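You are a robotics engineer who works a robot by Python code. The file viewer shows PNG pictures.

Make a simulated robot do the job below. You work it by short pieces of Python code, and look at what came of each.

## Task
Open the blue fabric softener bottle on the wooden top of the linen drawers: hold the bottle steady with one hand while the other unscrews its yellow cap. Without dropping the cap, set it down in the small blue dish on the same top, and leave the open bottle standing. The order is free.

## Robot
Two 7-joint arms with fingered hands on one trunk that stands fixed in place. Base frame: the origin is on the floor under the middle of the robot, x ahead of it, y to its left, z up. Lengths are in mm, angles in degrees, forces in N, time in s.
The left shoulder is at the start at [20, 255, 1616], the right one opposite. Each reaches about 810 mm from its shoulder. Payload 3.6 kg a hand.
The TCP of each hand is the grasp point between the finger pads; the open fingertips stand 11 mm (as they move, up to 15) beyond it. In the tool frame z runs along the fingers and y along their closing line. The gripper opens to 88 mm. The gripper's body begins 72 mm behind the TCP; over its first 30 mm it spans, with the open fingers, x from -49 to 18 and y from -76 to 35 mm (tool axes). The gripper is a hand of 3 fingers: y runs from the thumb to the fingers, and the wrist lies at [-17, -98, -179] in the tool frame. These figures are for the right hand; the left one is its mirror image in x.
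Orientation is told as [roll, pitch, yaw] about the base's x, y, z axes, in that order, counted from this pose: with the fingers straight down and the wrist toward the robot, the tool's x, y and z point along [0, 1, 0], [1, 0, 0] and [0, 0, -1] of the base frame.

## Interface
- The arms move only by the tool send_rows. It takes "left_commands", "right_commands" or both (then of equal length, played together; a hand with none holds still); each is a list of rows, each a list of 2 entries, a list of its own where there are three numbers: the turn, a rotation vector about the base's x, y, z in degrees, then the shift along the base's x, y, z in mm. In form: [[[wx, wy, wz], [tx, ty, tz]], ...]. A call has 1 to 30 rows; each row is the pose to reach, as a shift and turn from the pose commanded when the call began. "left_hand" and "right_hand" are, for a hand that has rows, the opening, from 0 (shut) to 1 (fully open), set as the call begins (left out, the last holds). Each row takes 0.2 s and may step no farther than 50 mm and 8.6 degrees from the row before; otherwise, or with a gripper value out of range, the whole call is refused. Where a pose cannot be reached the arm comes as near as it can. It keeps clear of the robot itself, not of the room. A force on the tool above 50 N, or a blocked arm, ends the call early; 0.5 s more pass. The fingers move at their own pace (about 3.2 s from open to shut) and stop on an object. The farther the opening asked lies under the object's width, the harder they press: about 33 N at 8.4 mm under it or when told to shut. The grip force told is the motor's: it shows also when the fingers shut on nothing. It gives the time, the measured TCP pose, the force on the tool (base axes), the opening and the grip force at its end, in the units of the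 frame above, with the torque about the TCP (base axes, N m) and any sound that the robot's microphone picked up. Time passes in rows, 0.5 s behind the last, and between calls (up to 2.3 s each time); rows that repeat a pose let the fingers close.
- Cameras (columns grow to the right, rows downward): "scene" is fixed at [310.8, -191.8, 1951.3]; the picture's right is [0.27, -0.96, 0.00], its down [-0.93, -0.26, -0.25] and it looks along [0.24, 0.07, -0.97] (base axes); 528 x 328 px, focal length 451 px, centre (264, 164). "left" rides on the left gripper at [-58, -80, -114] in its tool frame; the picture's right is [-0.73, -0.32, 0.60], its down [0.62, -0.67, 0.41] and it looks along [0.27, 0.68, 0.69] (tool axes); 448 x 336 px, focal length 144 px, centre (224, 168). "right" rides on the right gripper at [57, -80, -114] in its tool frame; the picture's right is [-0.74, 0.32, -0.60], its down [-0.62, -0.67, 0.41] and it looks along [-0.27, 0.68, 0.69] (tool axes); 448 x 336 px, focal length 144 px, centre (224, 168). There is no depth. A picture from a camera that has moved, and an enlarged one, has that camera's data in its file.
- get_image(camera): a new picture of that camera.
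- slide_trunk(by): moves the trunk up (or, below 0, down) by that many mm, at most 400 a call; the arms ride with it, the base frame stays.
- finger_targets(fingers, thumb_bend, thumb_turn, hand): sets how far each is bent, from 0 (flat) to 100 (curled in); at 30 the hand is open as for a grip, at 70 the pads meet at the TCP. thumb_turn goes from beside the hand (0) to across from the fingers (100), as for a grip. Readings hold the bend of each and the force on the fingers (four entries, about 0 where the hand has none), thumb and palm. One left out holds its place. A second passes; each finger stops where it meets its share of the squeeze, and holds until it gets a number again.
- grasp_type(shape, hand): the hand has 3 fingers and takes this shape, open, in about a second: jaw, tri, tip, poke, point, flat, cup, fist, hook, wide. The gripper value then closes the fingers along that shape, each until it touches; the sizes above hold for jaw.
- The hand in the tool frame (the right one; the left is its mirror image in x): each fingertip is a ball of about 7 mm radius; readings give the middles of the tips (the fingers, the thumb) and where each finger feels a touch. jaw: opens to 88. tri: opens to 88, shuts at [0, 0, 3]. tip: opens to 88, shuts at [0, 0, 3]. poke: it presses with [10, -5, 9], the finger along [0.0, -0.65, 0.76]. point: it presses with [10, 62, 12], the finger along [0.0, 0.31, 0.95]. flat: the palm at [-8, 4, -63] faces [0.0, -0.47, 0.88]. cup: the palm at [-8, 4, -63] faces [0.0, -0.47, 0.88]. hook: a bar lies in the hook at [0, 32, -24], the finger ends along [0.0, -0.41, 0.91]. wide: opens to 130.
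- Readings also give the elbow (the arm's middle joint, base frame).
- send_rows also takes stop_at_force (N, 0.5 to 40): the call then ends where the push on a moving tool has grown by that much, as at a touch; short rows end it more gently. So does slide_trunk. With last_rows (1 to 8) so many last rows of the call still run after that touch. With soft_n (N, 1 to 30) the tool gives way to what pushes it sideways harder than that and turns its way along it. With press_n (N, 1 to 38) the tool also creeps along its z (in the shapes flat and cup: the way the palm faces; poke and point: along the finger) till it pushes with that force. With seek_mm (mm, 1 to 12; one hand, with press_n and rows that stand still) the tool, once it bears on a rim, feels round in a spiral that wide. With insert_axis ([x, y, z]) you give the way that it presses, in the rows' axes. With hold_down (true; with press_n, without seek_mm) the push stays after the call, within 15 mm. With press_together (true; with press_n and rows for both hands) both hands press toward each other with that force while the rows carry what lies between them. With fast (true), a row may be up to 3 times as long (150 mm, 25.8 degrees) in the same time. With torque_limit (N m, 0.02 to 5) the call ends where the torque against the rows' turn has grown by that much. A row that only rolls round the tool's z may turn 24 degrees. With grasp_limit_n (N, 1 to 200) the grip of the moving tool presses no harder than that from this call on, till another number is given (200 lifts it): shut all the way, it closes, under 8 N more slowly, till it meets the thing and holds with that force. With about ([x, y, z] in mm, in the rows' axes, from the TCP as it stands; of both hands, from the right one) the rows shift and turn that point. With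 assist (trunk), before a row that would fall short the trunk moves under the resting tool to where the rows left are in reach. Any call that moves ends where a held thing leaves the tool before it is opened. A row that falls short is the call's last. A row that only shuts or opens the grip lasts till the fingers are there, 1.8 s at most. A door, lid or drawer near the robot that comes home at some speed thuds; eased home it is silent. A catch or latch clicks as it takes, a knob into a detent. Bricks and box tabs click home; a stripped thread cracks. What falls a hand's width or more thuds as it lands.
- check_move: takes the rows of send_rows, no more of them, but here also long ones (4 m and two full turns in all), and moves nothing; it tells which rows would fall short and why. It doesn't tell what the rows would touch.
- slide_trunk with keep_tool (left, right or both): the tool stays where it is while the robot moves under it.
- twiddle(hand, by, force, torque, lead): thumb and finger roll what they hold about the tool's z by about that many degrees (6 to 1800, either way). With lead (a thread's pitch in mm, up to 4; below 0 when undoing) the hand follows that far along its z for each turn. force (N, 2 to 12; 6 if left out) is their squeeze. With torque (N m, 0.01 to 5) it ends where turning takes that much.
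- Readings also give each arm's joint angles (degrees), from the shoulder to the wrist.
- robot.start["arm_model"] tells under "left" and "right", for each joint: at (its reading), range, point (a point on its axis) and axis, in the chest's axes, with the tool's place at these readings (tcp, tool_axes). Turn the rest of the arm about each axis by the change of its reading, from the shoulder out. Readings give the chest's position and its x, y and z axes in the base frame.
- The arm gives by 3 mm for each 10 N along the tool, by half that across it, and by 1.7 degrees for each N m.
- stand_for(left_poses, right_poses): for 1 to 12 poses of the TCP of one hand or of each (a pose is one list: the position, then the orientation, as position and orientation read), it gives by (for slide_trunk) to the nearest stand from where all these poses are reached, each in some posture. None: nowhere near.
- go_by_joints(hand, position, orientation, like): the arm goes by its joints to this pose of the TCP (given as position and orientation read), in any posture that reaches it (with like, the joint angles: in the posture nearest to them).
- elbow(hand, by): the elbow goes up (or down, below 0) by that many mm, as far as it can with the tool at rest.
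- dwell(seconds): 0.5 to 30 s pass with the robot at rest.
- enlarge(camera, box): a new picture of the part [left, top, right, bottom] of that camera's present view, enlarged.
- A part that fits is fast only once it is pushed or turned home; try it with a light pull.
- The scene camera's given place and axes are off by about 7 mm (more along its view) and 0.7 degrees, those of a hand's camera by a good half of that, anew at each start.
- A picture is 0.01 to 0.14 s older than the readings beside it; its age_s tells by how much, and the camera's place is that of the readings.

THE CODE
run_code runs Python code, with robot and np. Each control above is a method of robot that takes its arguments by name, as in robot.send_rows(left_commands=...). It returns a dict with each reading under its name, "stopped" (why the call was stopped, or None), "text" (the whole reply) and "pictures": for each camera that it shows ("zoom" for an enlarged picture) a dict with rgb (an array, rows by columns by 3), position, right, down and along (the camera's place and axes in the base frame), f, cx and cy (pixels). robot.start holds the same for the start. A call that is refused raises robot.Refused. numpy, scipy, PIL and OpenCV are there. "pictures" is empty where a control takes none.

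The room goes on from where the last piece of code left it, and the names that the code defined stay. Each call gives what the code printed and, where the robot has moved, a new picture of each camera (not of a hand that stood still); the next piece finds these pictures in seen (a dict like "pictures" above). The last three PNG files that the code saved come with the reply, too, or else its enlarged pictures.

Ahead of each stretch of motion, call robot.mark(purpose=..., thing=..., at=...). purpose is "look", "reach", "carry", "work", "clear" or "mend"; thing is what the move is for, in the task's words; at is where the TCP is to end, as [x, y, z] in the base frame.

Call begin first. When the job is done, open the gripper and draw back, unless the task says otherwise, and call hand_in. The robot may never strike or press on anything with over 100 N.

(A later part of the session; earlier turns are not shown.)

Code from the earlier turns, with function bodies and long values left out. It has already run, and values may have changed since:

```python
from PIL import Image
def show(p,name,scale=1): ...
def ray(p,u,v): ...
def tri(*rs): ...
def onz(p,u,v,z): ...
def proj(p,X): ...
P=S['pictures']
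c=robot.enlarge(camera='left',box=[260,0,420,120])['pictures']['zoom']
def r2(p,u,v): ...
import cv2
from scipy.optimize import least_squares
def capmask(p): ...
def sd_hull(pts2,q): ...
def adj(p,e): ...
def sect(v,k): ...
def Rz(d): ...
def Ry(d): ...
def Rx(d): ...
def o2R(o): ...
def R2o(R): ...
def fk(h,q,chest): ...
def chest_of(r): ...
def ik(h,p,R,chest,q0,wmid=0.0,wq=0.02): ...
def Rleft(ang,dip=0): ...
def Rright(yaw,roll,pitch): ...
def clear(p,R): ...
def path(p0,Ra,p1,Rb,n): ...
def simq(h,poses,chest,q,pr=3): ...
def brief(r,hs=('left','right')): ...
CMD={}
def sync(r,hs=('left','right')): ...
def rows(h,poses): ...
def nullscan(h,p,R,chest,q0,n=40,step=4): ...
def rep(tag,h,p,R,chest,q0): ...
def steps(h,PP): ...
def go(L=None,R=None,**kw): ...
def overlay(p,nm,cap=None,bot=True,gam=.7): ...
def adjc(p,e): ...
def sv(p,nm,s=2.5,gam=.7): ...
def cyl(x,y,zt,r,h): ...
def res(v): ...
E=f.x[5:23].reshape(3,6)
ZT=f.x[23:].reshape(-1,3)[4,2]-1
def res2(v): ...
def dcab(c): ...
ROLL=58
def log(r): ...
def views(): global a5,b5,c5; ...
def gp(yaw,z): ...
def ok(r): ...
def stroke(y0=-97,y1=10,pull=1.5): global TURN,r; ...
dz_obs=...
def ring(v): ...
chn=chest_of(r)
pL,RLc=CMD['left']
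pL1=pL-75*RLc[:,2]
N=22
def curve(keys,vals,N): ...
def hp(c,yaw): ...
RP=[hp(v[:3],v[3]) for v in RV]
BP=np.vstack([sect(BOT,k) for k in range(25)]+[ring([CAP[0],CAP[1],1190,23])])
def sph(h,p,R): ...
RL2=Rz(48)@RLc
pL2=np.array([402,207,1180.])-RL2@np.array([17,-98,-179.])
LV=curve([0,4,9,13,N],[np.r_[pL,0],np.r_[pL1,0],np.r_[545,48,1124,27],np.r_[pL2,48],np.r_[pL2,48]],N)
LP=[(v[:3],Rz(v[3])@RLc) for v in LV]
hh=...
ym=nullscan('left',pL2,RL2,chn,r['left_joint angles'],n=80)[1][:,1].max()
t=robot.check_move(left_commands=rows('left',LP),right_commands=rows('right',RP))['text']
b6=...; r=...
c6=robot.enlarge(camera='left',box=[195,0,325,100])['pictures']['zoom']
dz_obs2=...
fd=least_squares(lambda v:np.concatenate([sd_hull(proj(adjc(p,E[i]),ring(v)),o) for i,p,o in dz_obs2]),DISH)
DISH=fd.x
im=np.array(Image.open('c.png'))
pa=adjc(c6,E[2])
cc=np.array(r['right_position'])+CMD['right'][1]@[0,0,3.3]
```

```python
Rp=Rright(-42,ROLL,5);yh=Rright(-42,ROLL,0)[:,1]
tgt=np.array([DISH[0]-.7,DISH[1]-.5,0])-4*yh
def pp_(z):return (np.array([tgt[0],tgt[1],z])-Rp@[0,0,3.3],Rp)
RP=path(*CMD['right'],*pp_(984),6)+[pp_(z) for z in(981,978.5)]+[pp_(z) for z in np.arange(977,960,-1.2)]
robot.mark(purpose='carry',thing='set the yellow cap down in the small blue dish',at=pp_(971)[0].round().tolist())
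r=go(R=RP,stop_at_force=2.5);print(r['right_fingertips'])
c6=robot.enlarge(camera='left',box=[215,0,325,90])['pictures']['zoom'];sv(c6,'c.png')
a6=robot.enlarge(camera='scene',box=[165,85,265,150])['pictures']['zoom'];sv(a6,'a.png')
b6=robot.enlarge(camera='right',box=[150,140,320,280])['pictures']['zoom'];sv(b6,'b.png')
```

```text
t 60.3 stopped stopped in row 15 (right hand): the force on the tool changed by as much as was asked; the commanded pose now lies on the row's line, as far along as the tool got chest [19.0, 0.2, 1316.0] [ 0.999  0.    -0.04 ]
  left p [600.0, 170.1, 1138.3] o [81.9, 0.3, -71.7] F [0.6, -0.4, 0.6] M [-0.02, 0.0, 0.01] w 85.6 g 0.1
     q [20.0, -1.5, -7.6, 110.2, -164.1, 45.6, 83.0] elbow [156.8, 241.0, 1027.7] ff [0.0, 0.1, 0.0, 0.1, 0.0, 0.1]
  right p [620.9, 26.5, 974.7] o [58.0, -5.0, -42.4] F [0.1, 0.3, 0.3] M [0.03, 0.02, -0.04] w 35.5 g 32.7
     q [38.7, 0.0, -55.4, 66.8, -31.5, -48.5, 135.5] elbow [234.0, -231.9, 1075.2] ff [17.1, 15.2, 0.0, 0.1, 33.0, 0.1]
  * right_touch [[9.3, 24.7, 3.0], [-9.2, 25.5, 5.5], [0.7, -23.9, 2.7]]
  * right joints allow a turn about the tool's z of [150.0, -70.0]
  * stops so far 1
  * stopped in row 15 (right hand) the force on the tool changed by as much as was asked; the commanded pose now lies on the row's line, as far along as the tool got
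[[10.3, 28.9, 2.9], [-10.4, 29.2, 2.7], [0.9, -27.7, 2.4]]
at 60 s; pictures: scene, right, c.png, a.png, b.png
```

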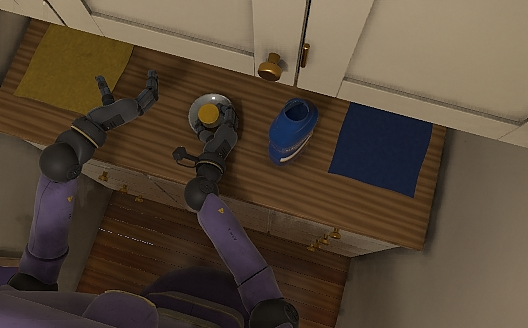

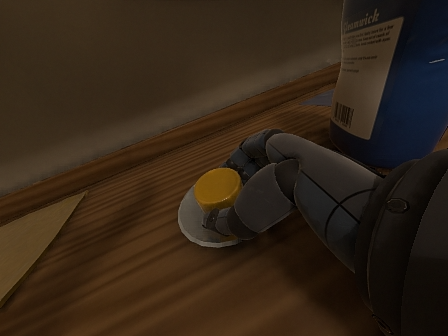

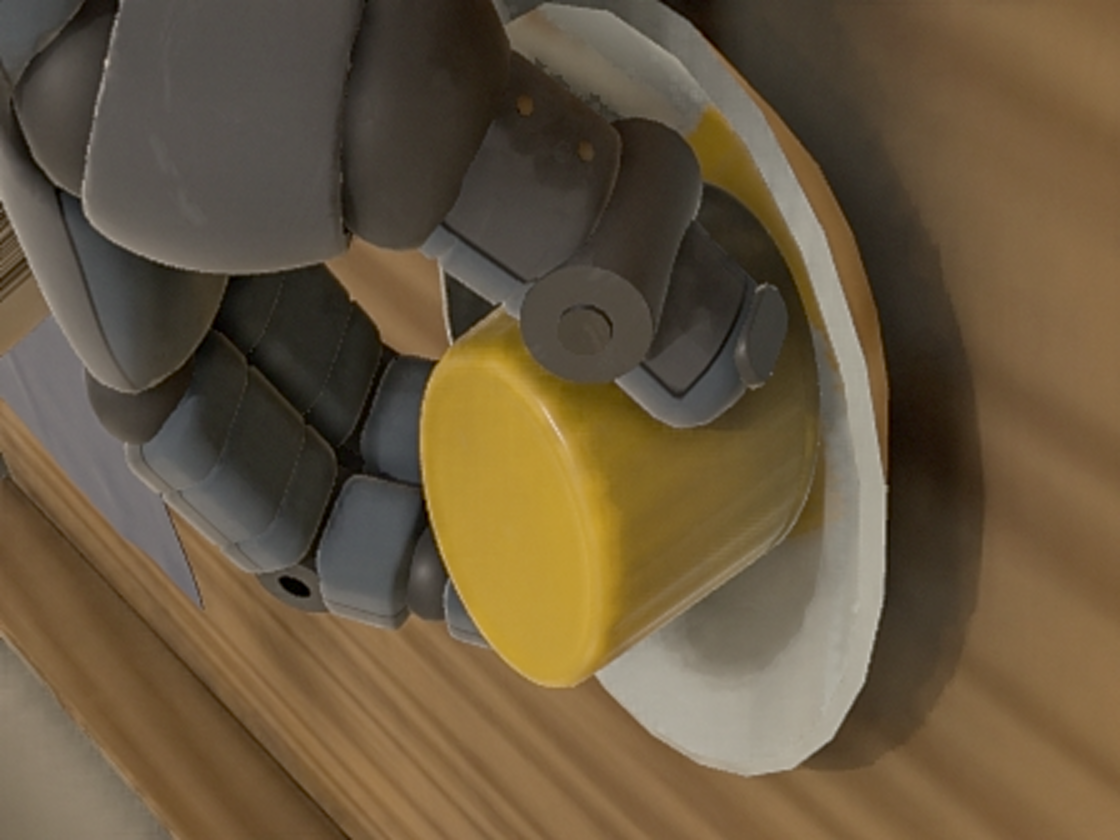

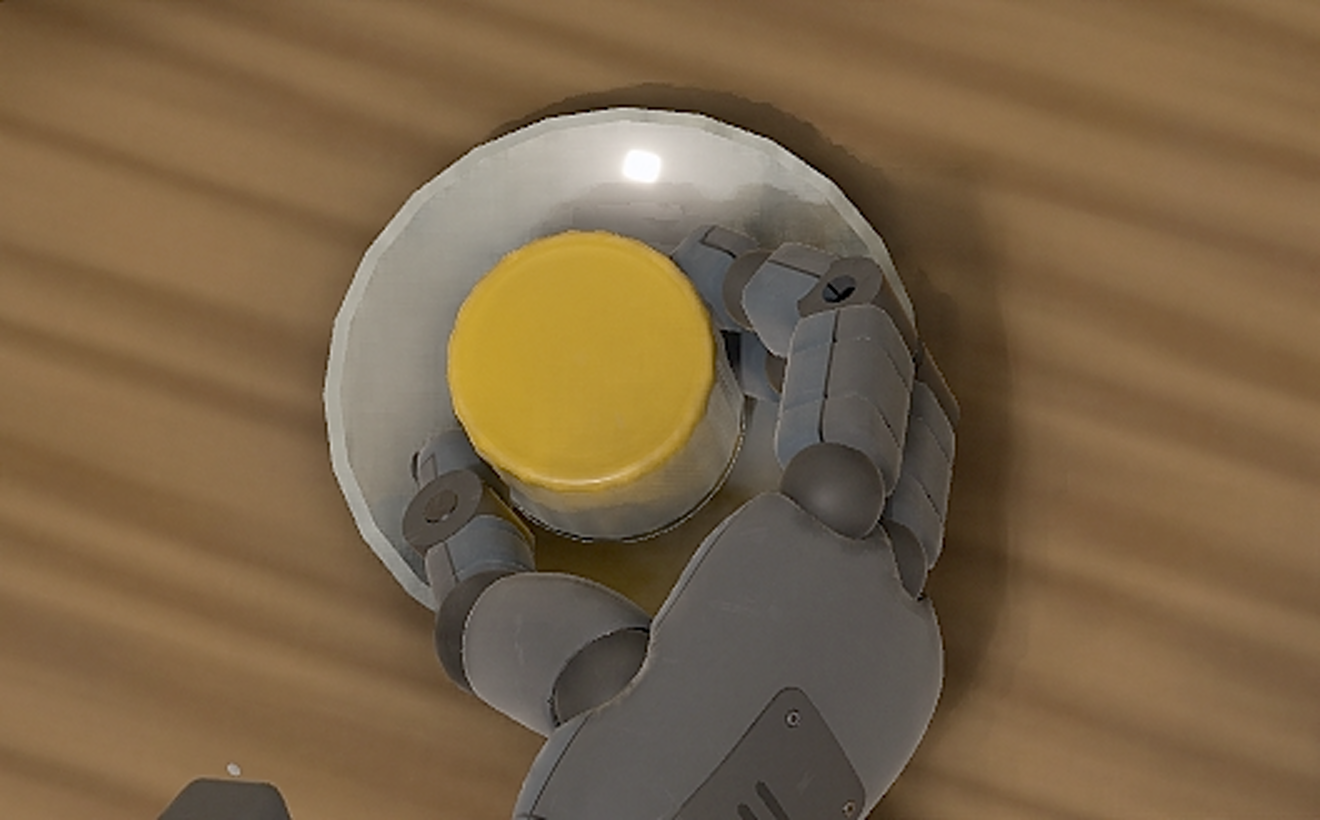

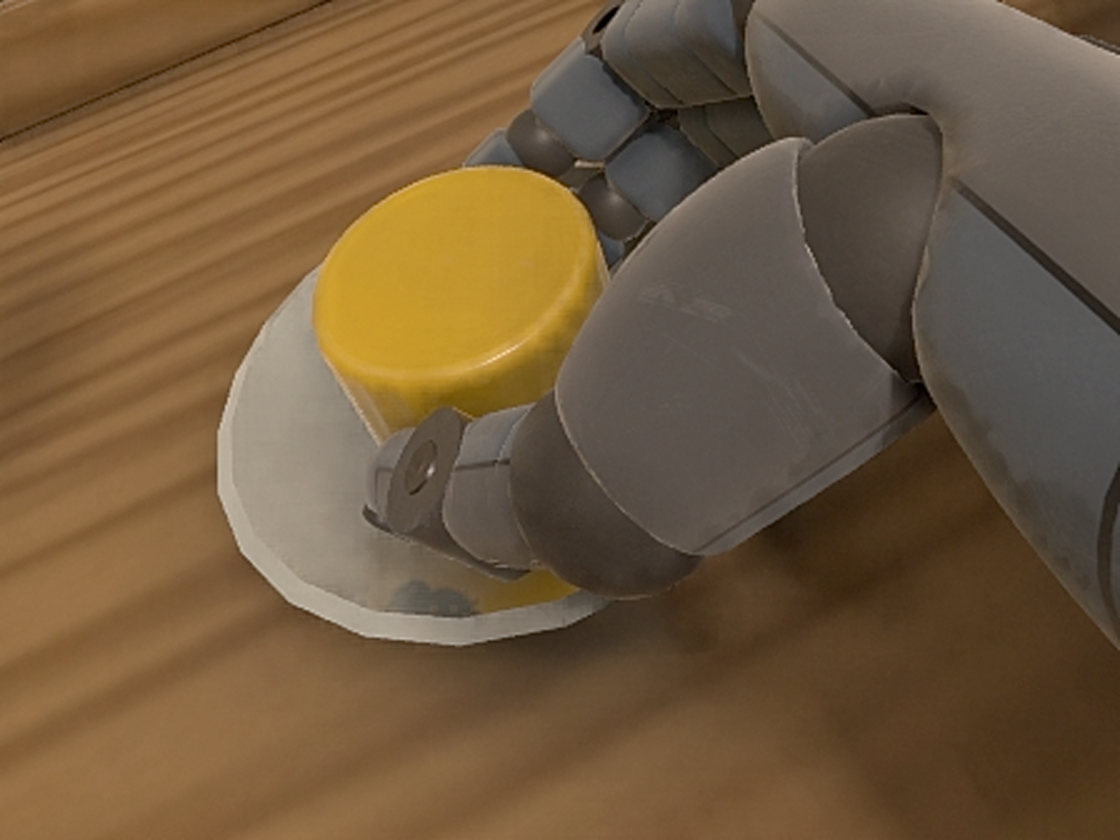

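```python
p0,Rc=CMD['right']
V=curve([0,2,5,11],[[0,0,0],[-2,-2,14],[-18,-16,55],[-100,-50,130]],11)
RP=[(p0+v,Rc) for v in V]
print('bottle',[round(min(np.linalg.norm(BP-a_,axis=1).min()-ra for a_,ra in sph('right',*x))) for x in RP])
print('left',[round(min(np.linalg.norm(a_-b_)-ra-rb for a_,ra in sph('left',*CMD['left']) for b_,rb in sph('right',*rr))) for rr in RP])
rep('end','right',*RP[-1],chn,r['right_joint angles'])
robot.mark(purpose='clear',thing='yellow cap in the small blue dish',at=RP[-1][0].round().tolist())
r=go(R=[CMD['right']],right_hand=0.70)
if ok(r) and r['right_width']>55:
    r=go(R=RP,right_hand=0.9)
c6=robot.enlarge(camera='left',box=[215,0,325,90])['pictures']['zoom'];sv(c6,'c.png',2)
a6=robot.enlarge(camera='scene',box=[170,70,350,182])['pictures']['zoom'];sv(a6,'a.png',2)
```

```text
bottle [69, 68, 66, 62, 53, 45, 40, 34, 32, 34, 44]
left [72, 70, 70, 73, 80, 89, 89, 87, 86, 88, 94]
end err 0.0 ymin -359.0 [ 170. -262. 1033.] | [ 177. -270. 1037.] | [ 177. -270. 1037.] [ 24.   5. -42. 114. -24. -72. 104.]
t 61.6 stopped None chest [18.8, -0.1, 1316.1] [ 0.999  0.    -0.04 ]
  left p [599.9, 169.8, 1138.3] o [82.0, 0.3, -71.7] F [0.3, 0.6, 0.5] M [0.0, 0.0, -0.03] w 85.6 g 0.1
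     q [20.0, -1.5, -7.6, 110.2, -164.1, 45.6, 82.9] elbow [156.8, 241.0, 1027.7] ff [0.0, 0.1, 0.0, 0.0, 0.1, 0.0]
  right p [621.5, 26.5, 976.3] o [58.4, -4.9, -42.5] F [-0.5, -0.5, 3.8] M [0.06, 0.03, 0.03] w 64.3 g 9.5
     q [38.9, 0.1, -55.3, 67.0, -31.4, -48.6, 135.5] elbow [237.6, -232.6, 1078.9] ff [0.0, 0.8, 0.0, 0.0, 2.7, 0.1]
  * left_mean force [0.01, 0.03, 0.07]
  * right_mean force [0.72, -0.27, 1.81]
  * right_touch [None, [-14.5, 40.6, 10.2], [-3.1, -44.3, 11.6]]
  * right joints allow a turn about the tool's z of [150.0, -70.0]
  * stops so far 1
t 64.4 stopped None chest [18.9, -0.1, 1316.1] [ 0.999  0.    -0.04 ]
  left p [600.1, 169.8, 1138.3] o [81.9, 0.3, -71.7] F [0.3, 0.3, 0.0] M [-0.05, 0.01, 0.04] w 85.6 g 0.0
     q [20.0, -1.5, -7.6, 110.1, -164.1, 45.6, 82.9] elbow [156.8, 241.0, 1027.7] ff [0.0, 0.0, 0.0, 0.0, 0.1, 0.1]
  right p [520.3, -24.6, 1103.6] o [58.0, -4.9, -42.5] F [-0.5, 0.4, -0.4] M [-0.03, 0.01, -0.02] w 79.4 g 0.0
     q [33.2, 13.8, -52.5, 114.2, -19.3, -77.7, 117.6] elbow [206.5, -311.8, 1061.3] ff [0.0, 0.0, 0.0, 0.0, 0.1, 0.1]
  * right joints allow a turn about the tool's z of [60.0, -360.0]
  * stops so far 1
at 64 s; pictures: scene, right, c.png, a.png
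```

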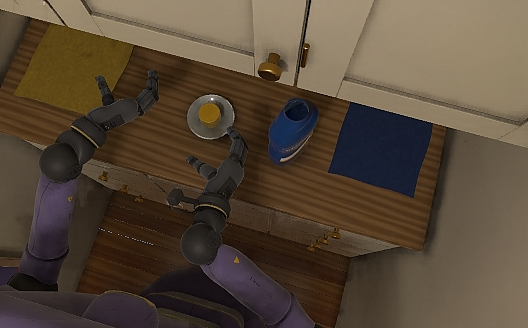

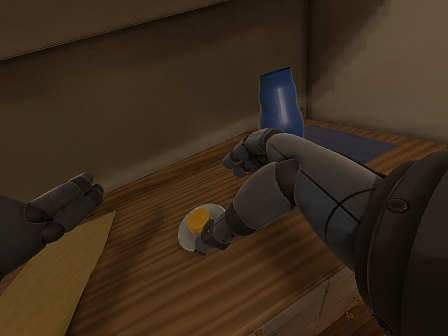

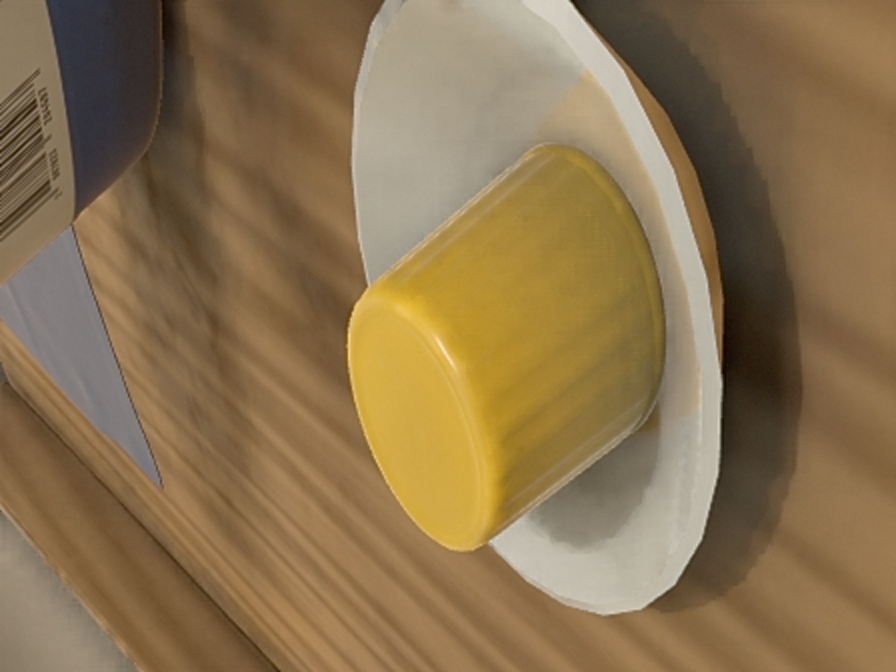

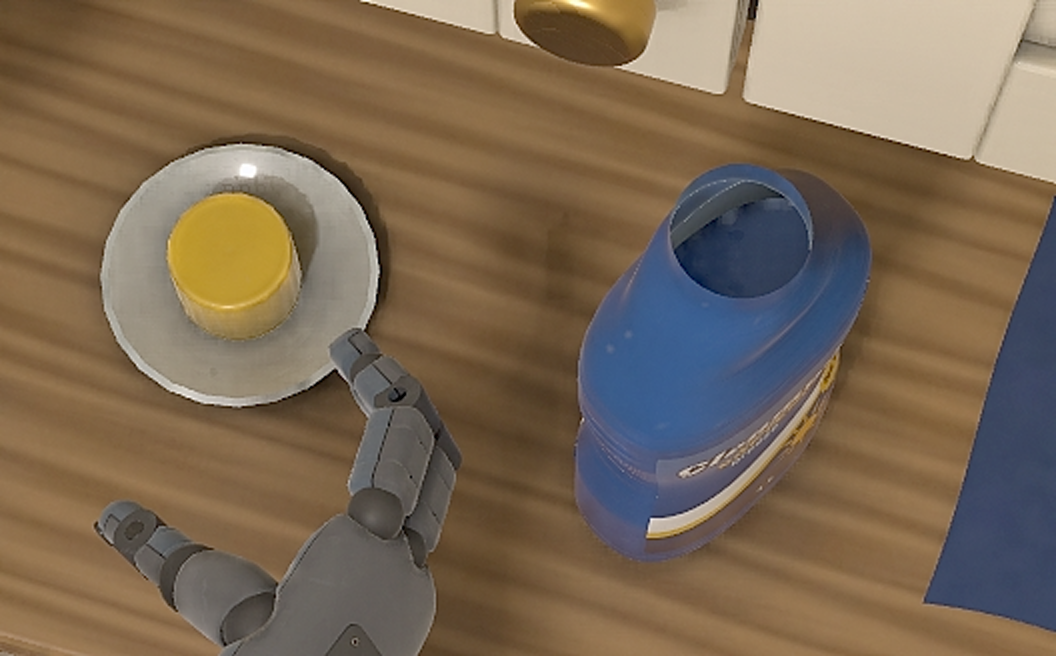

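Request:
hand_in()

```text
Handed in.
```

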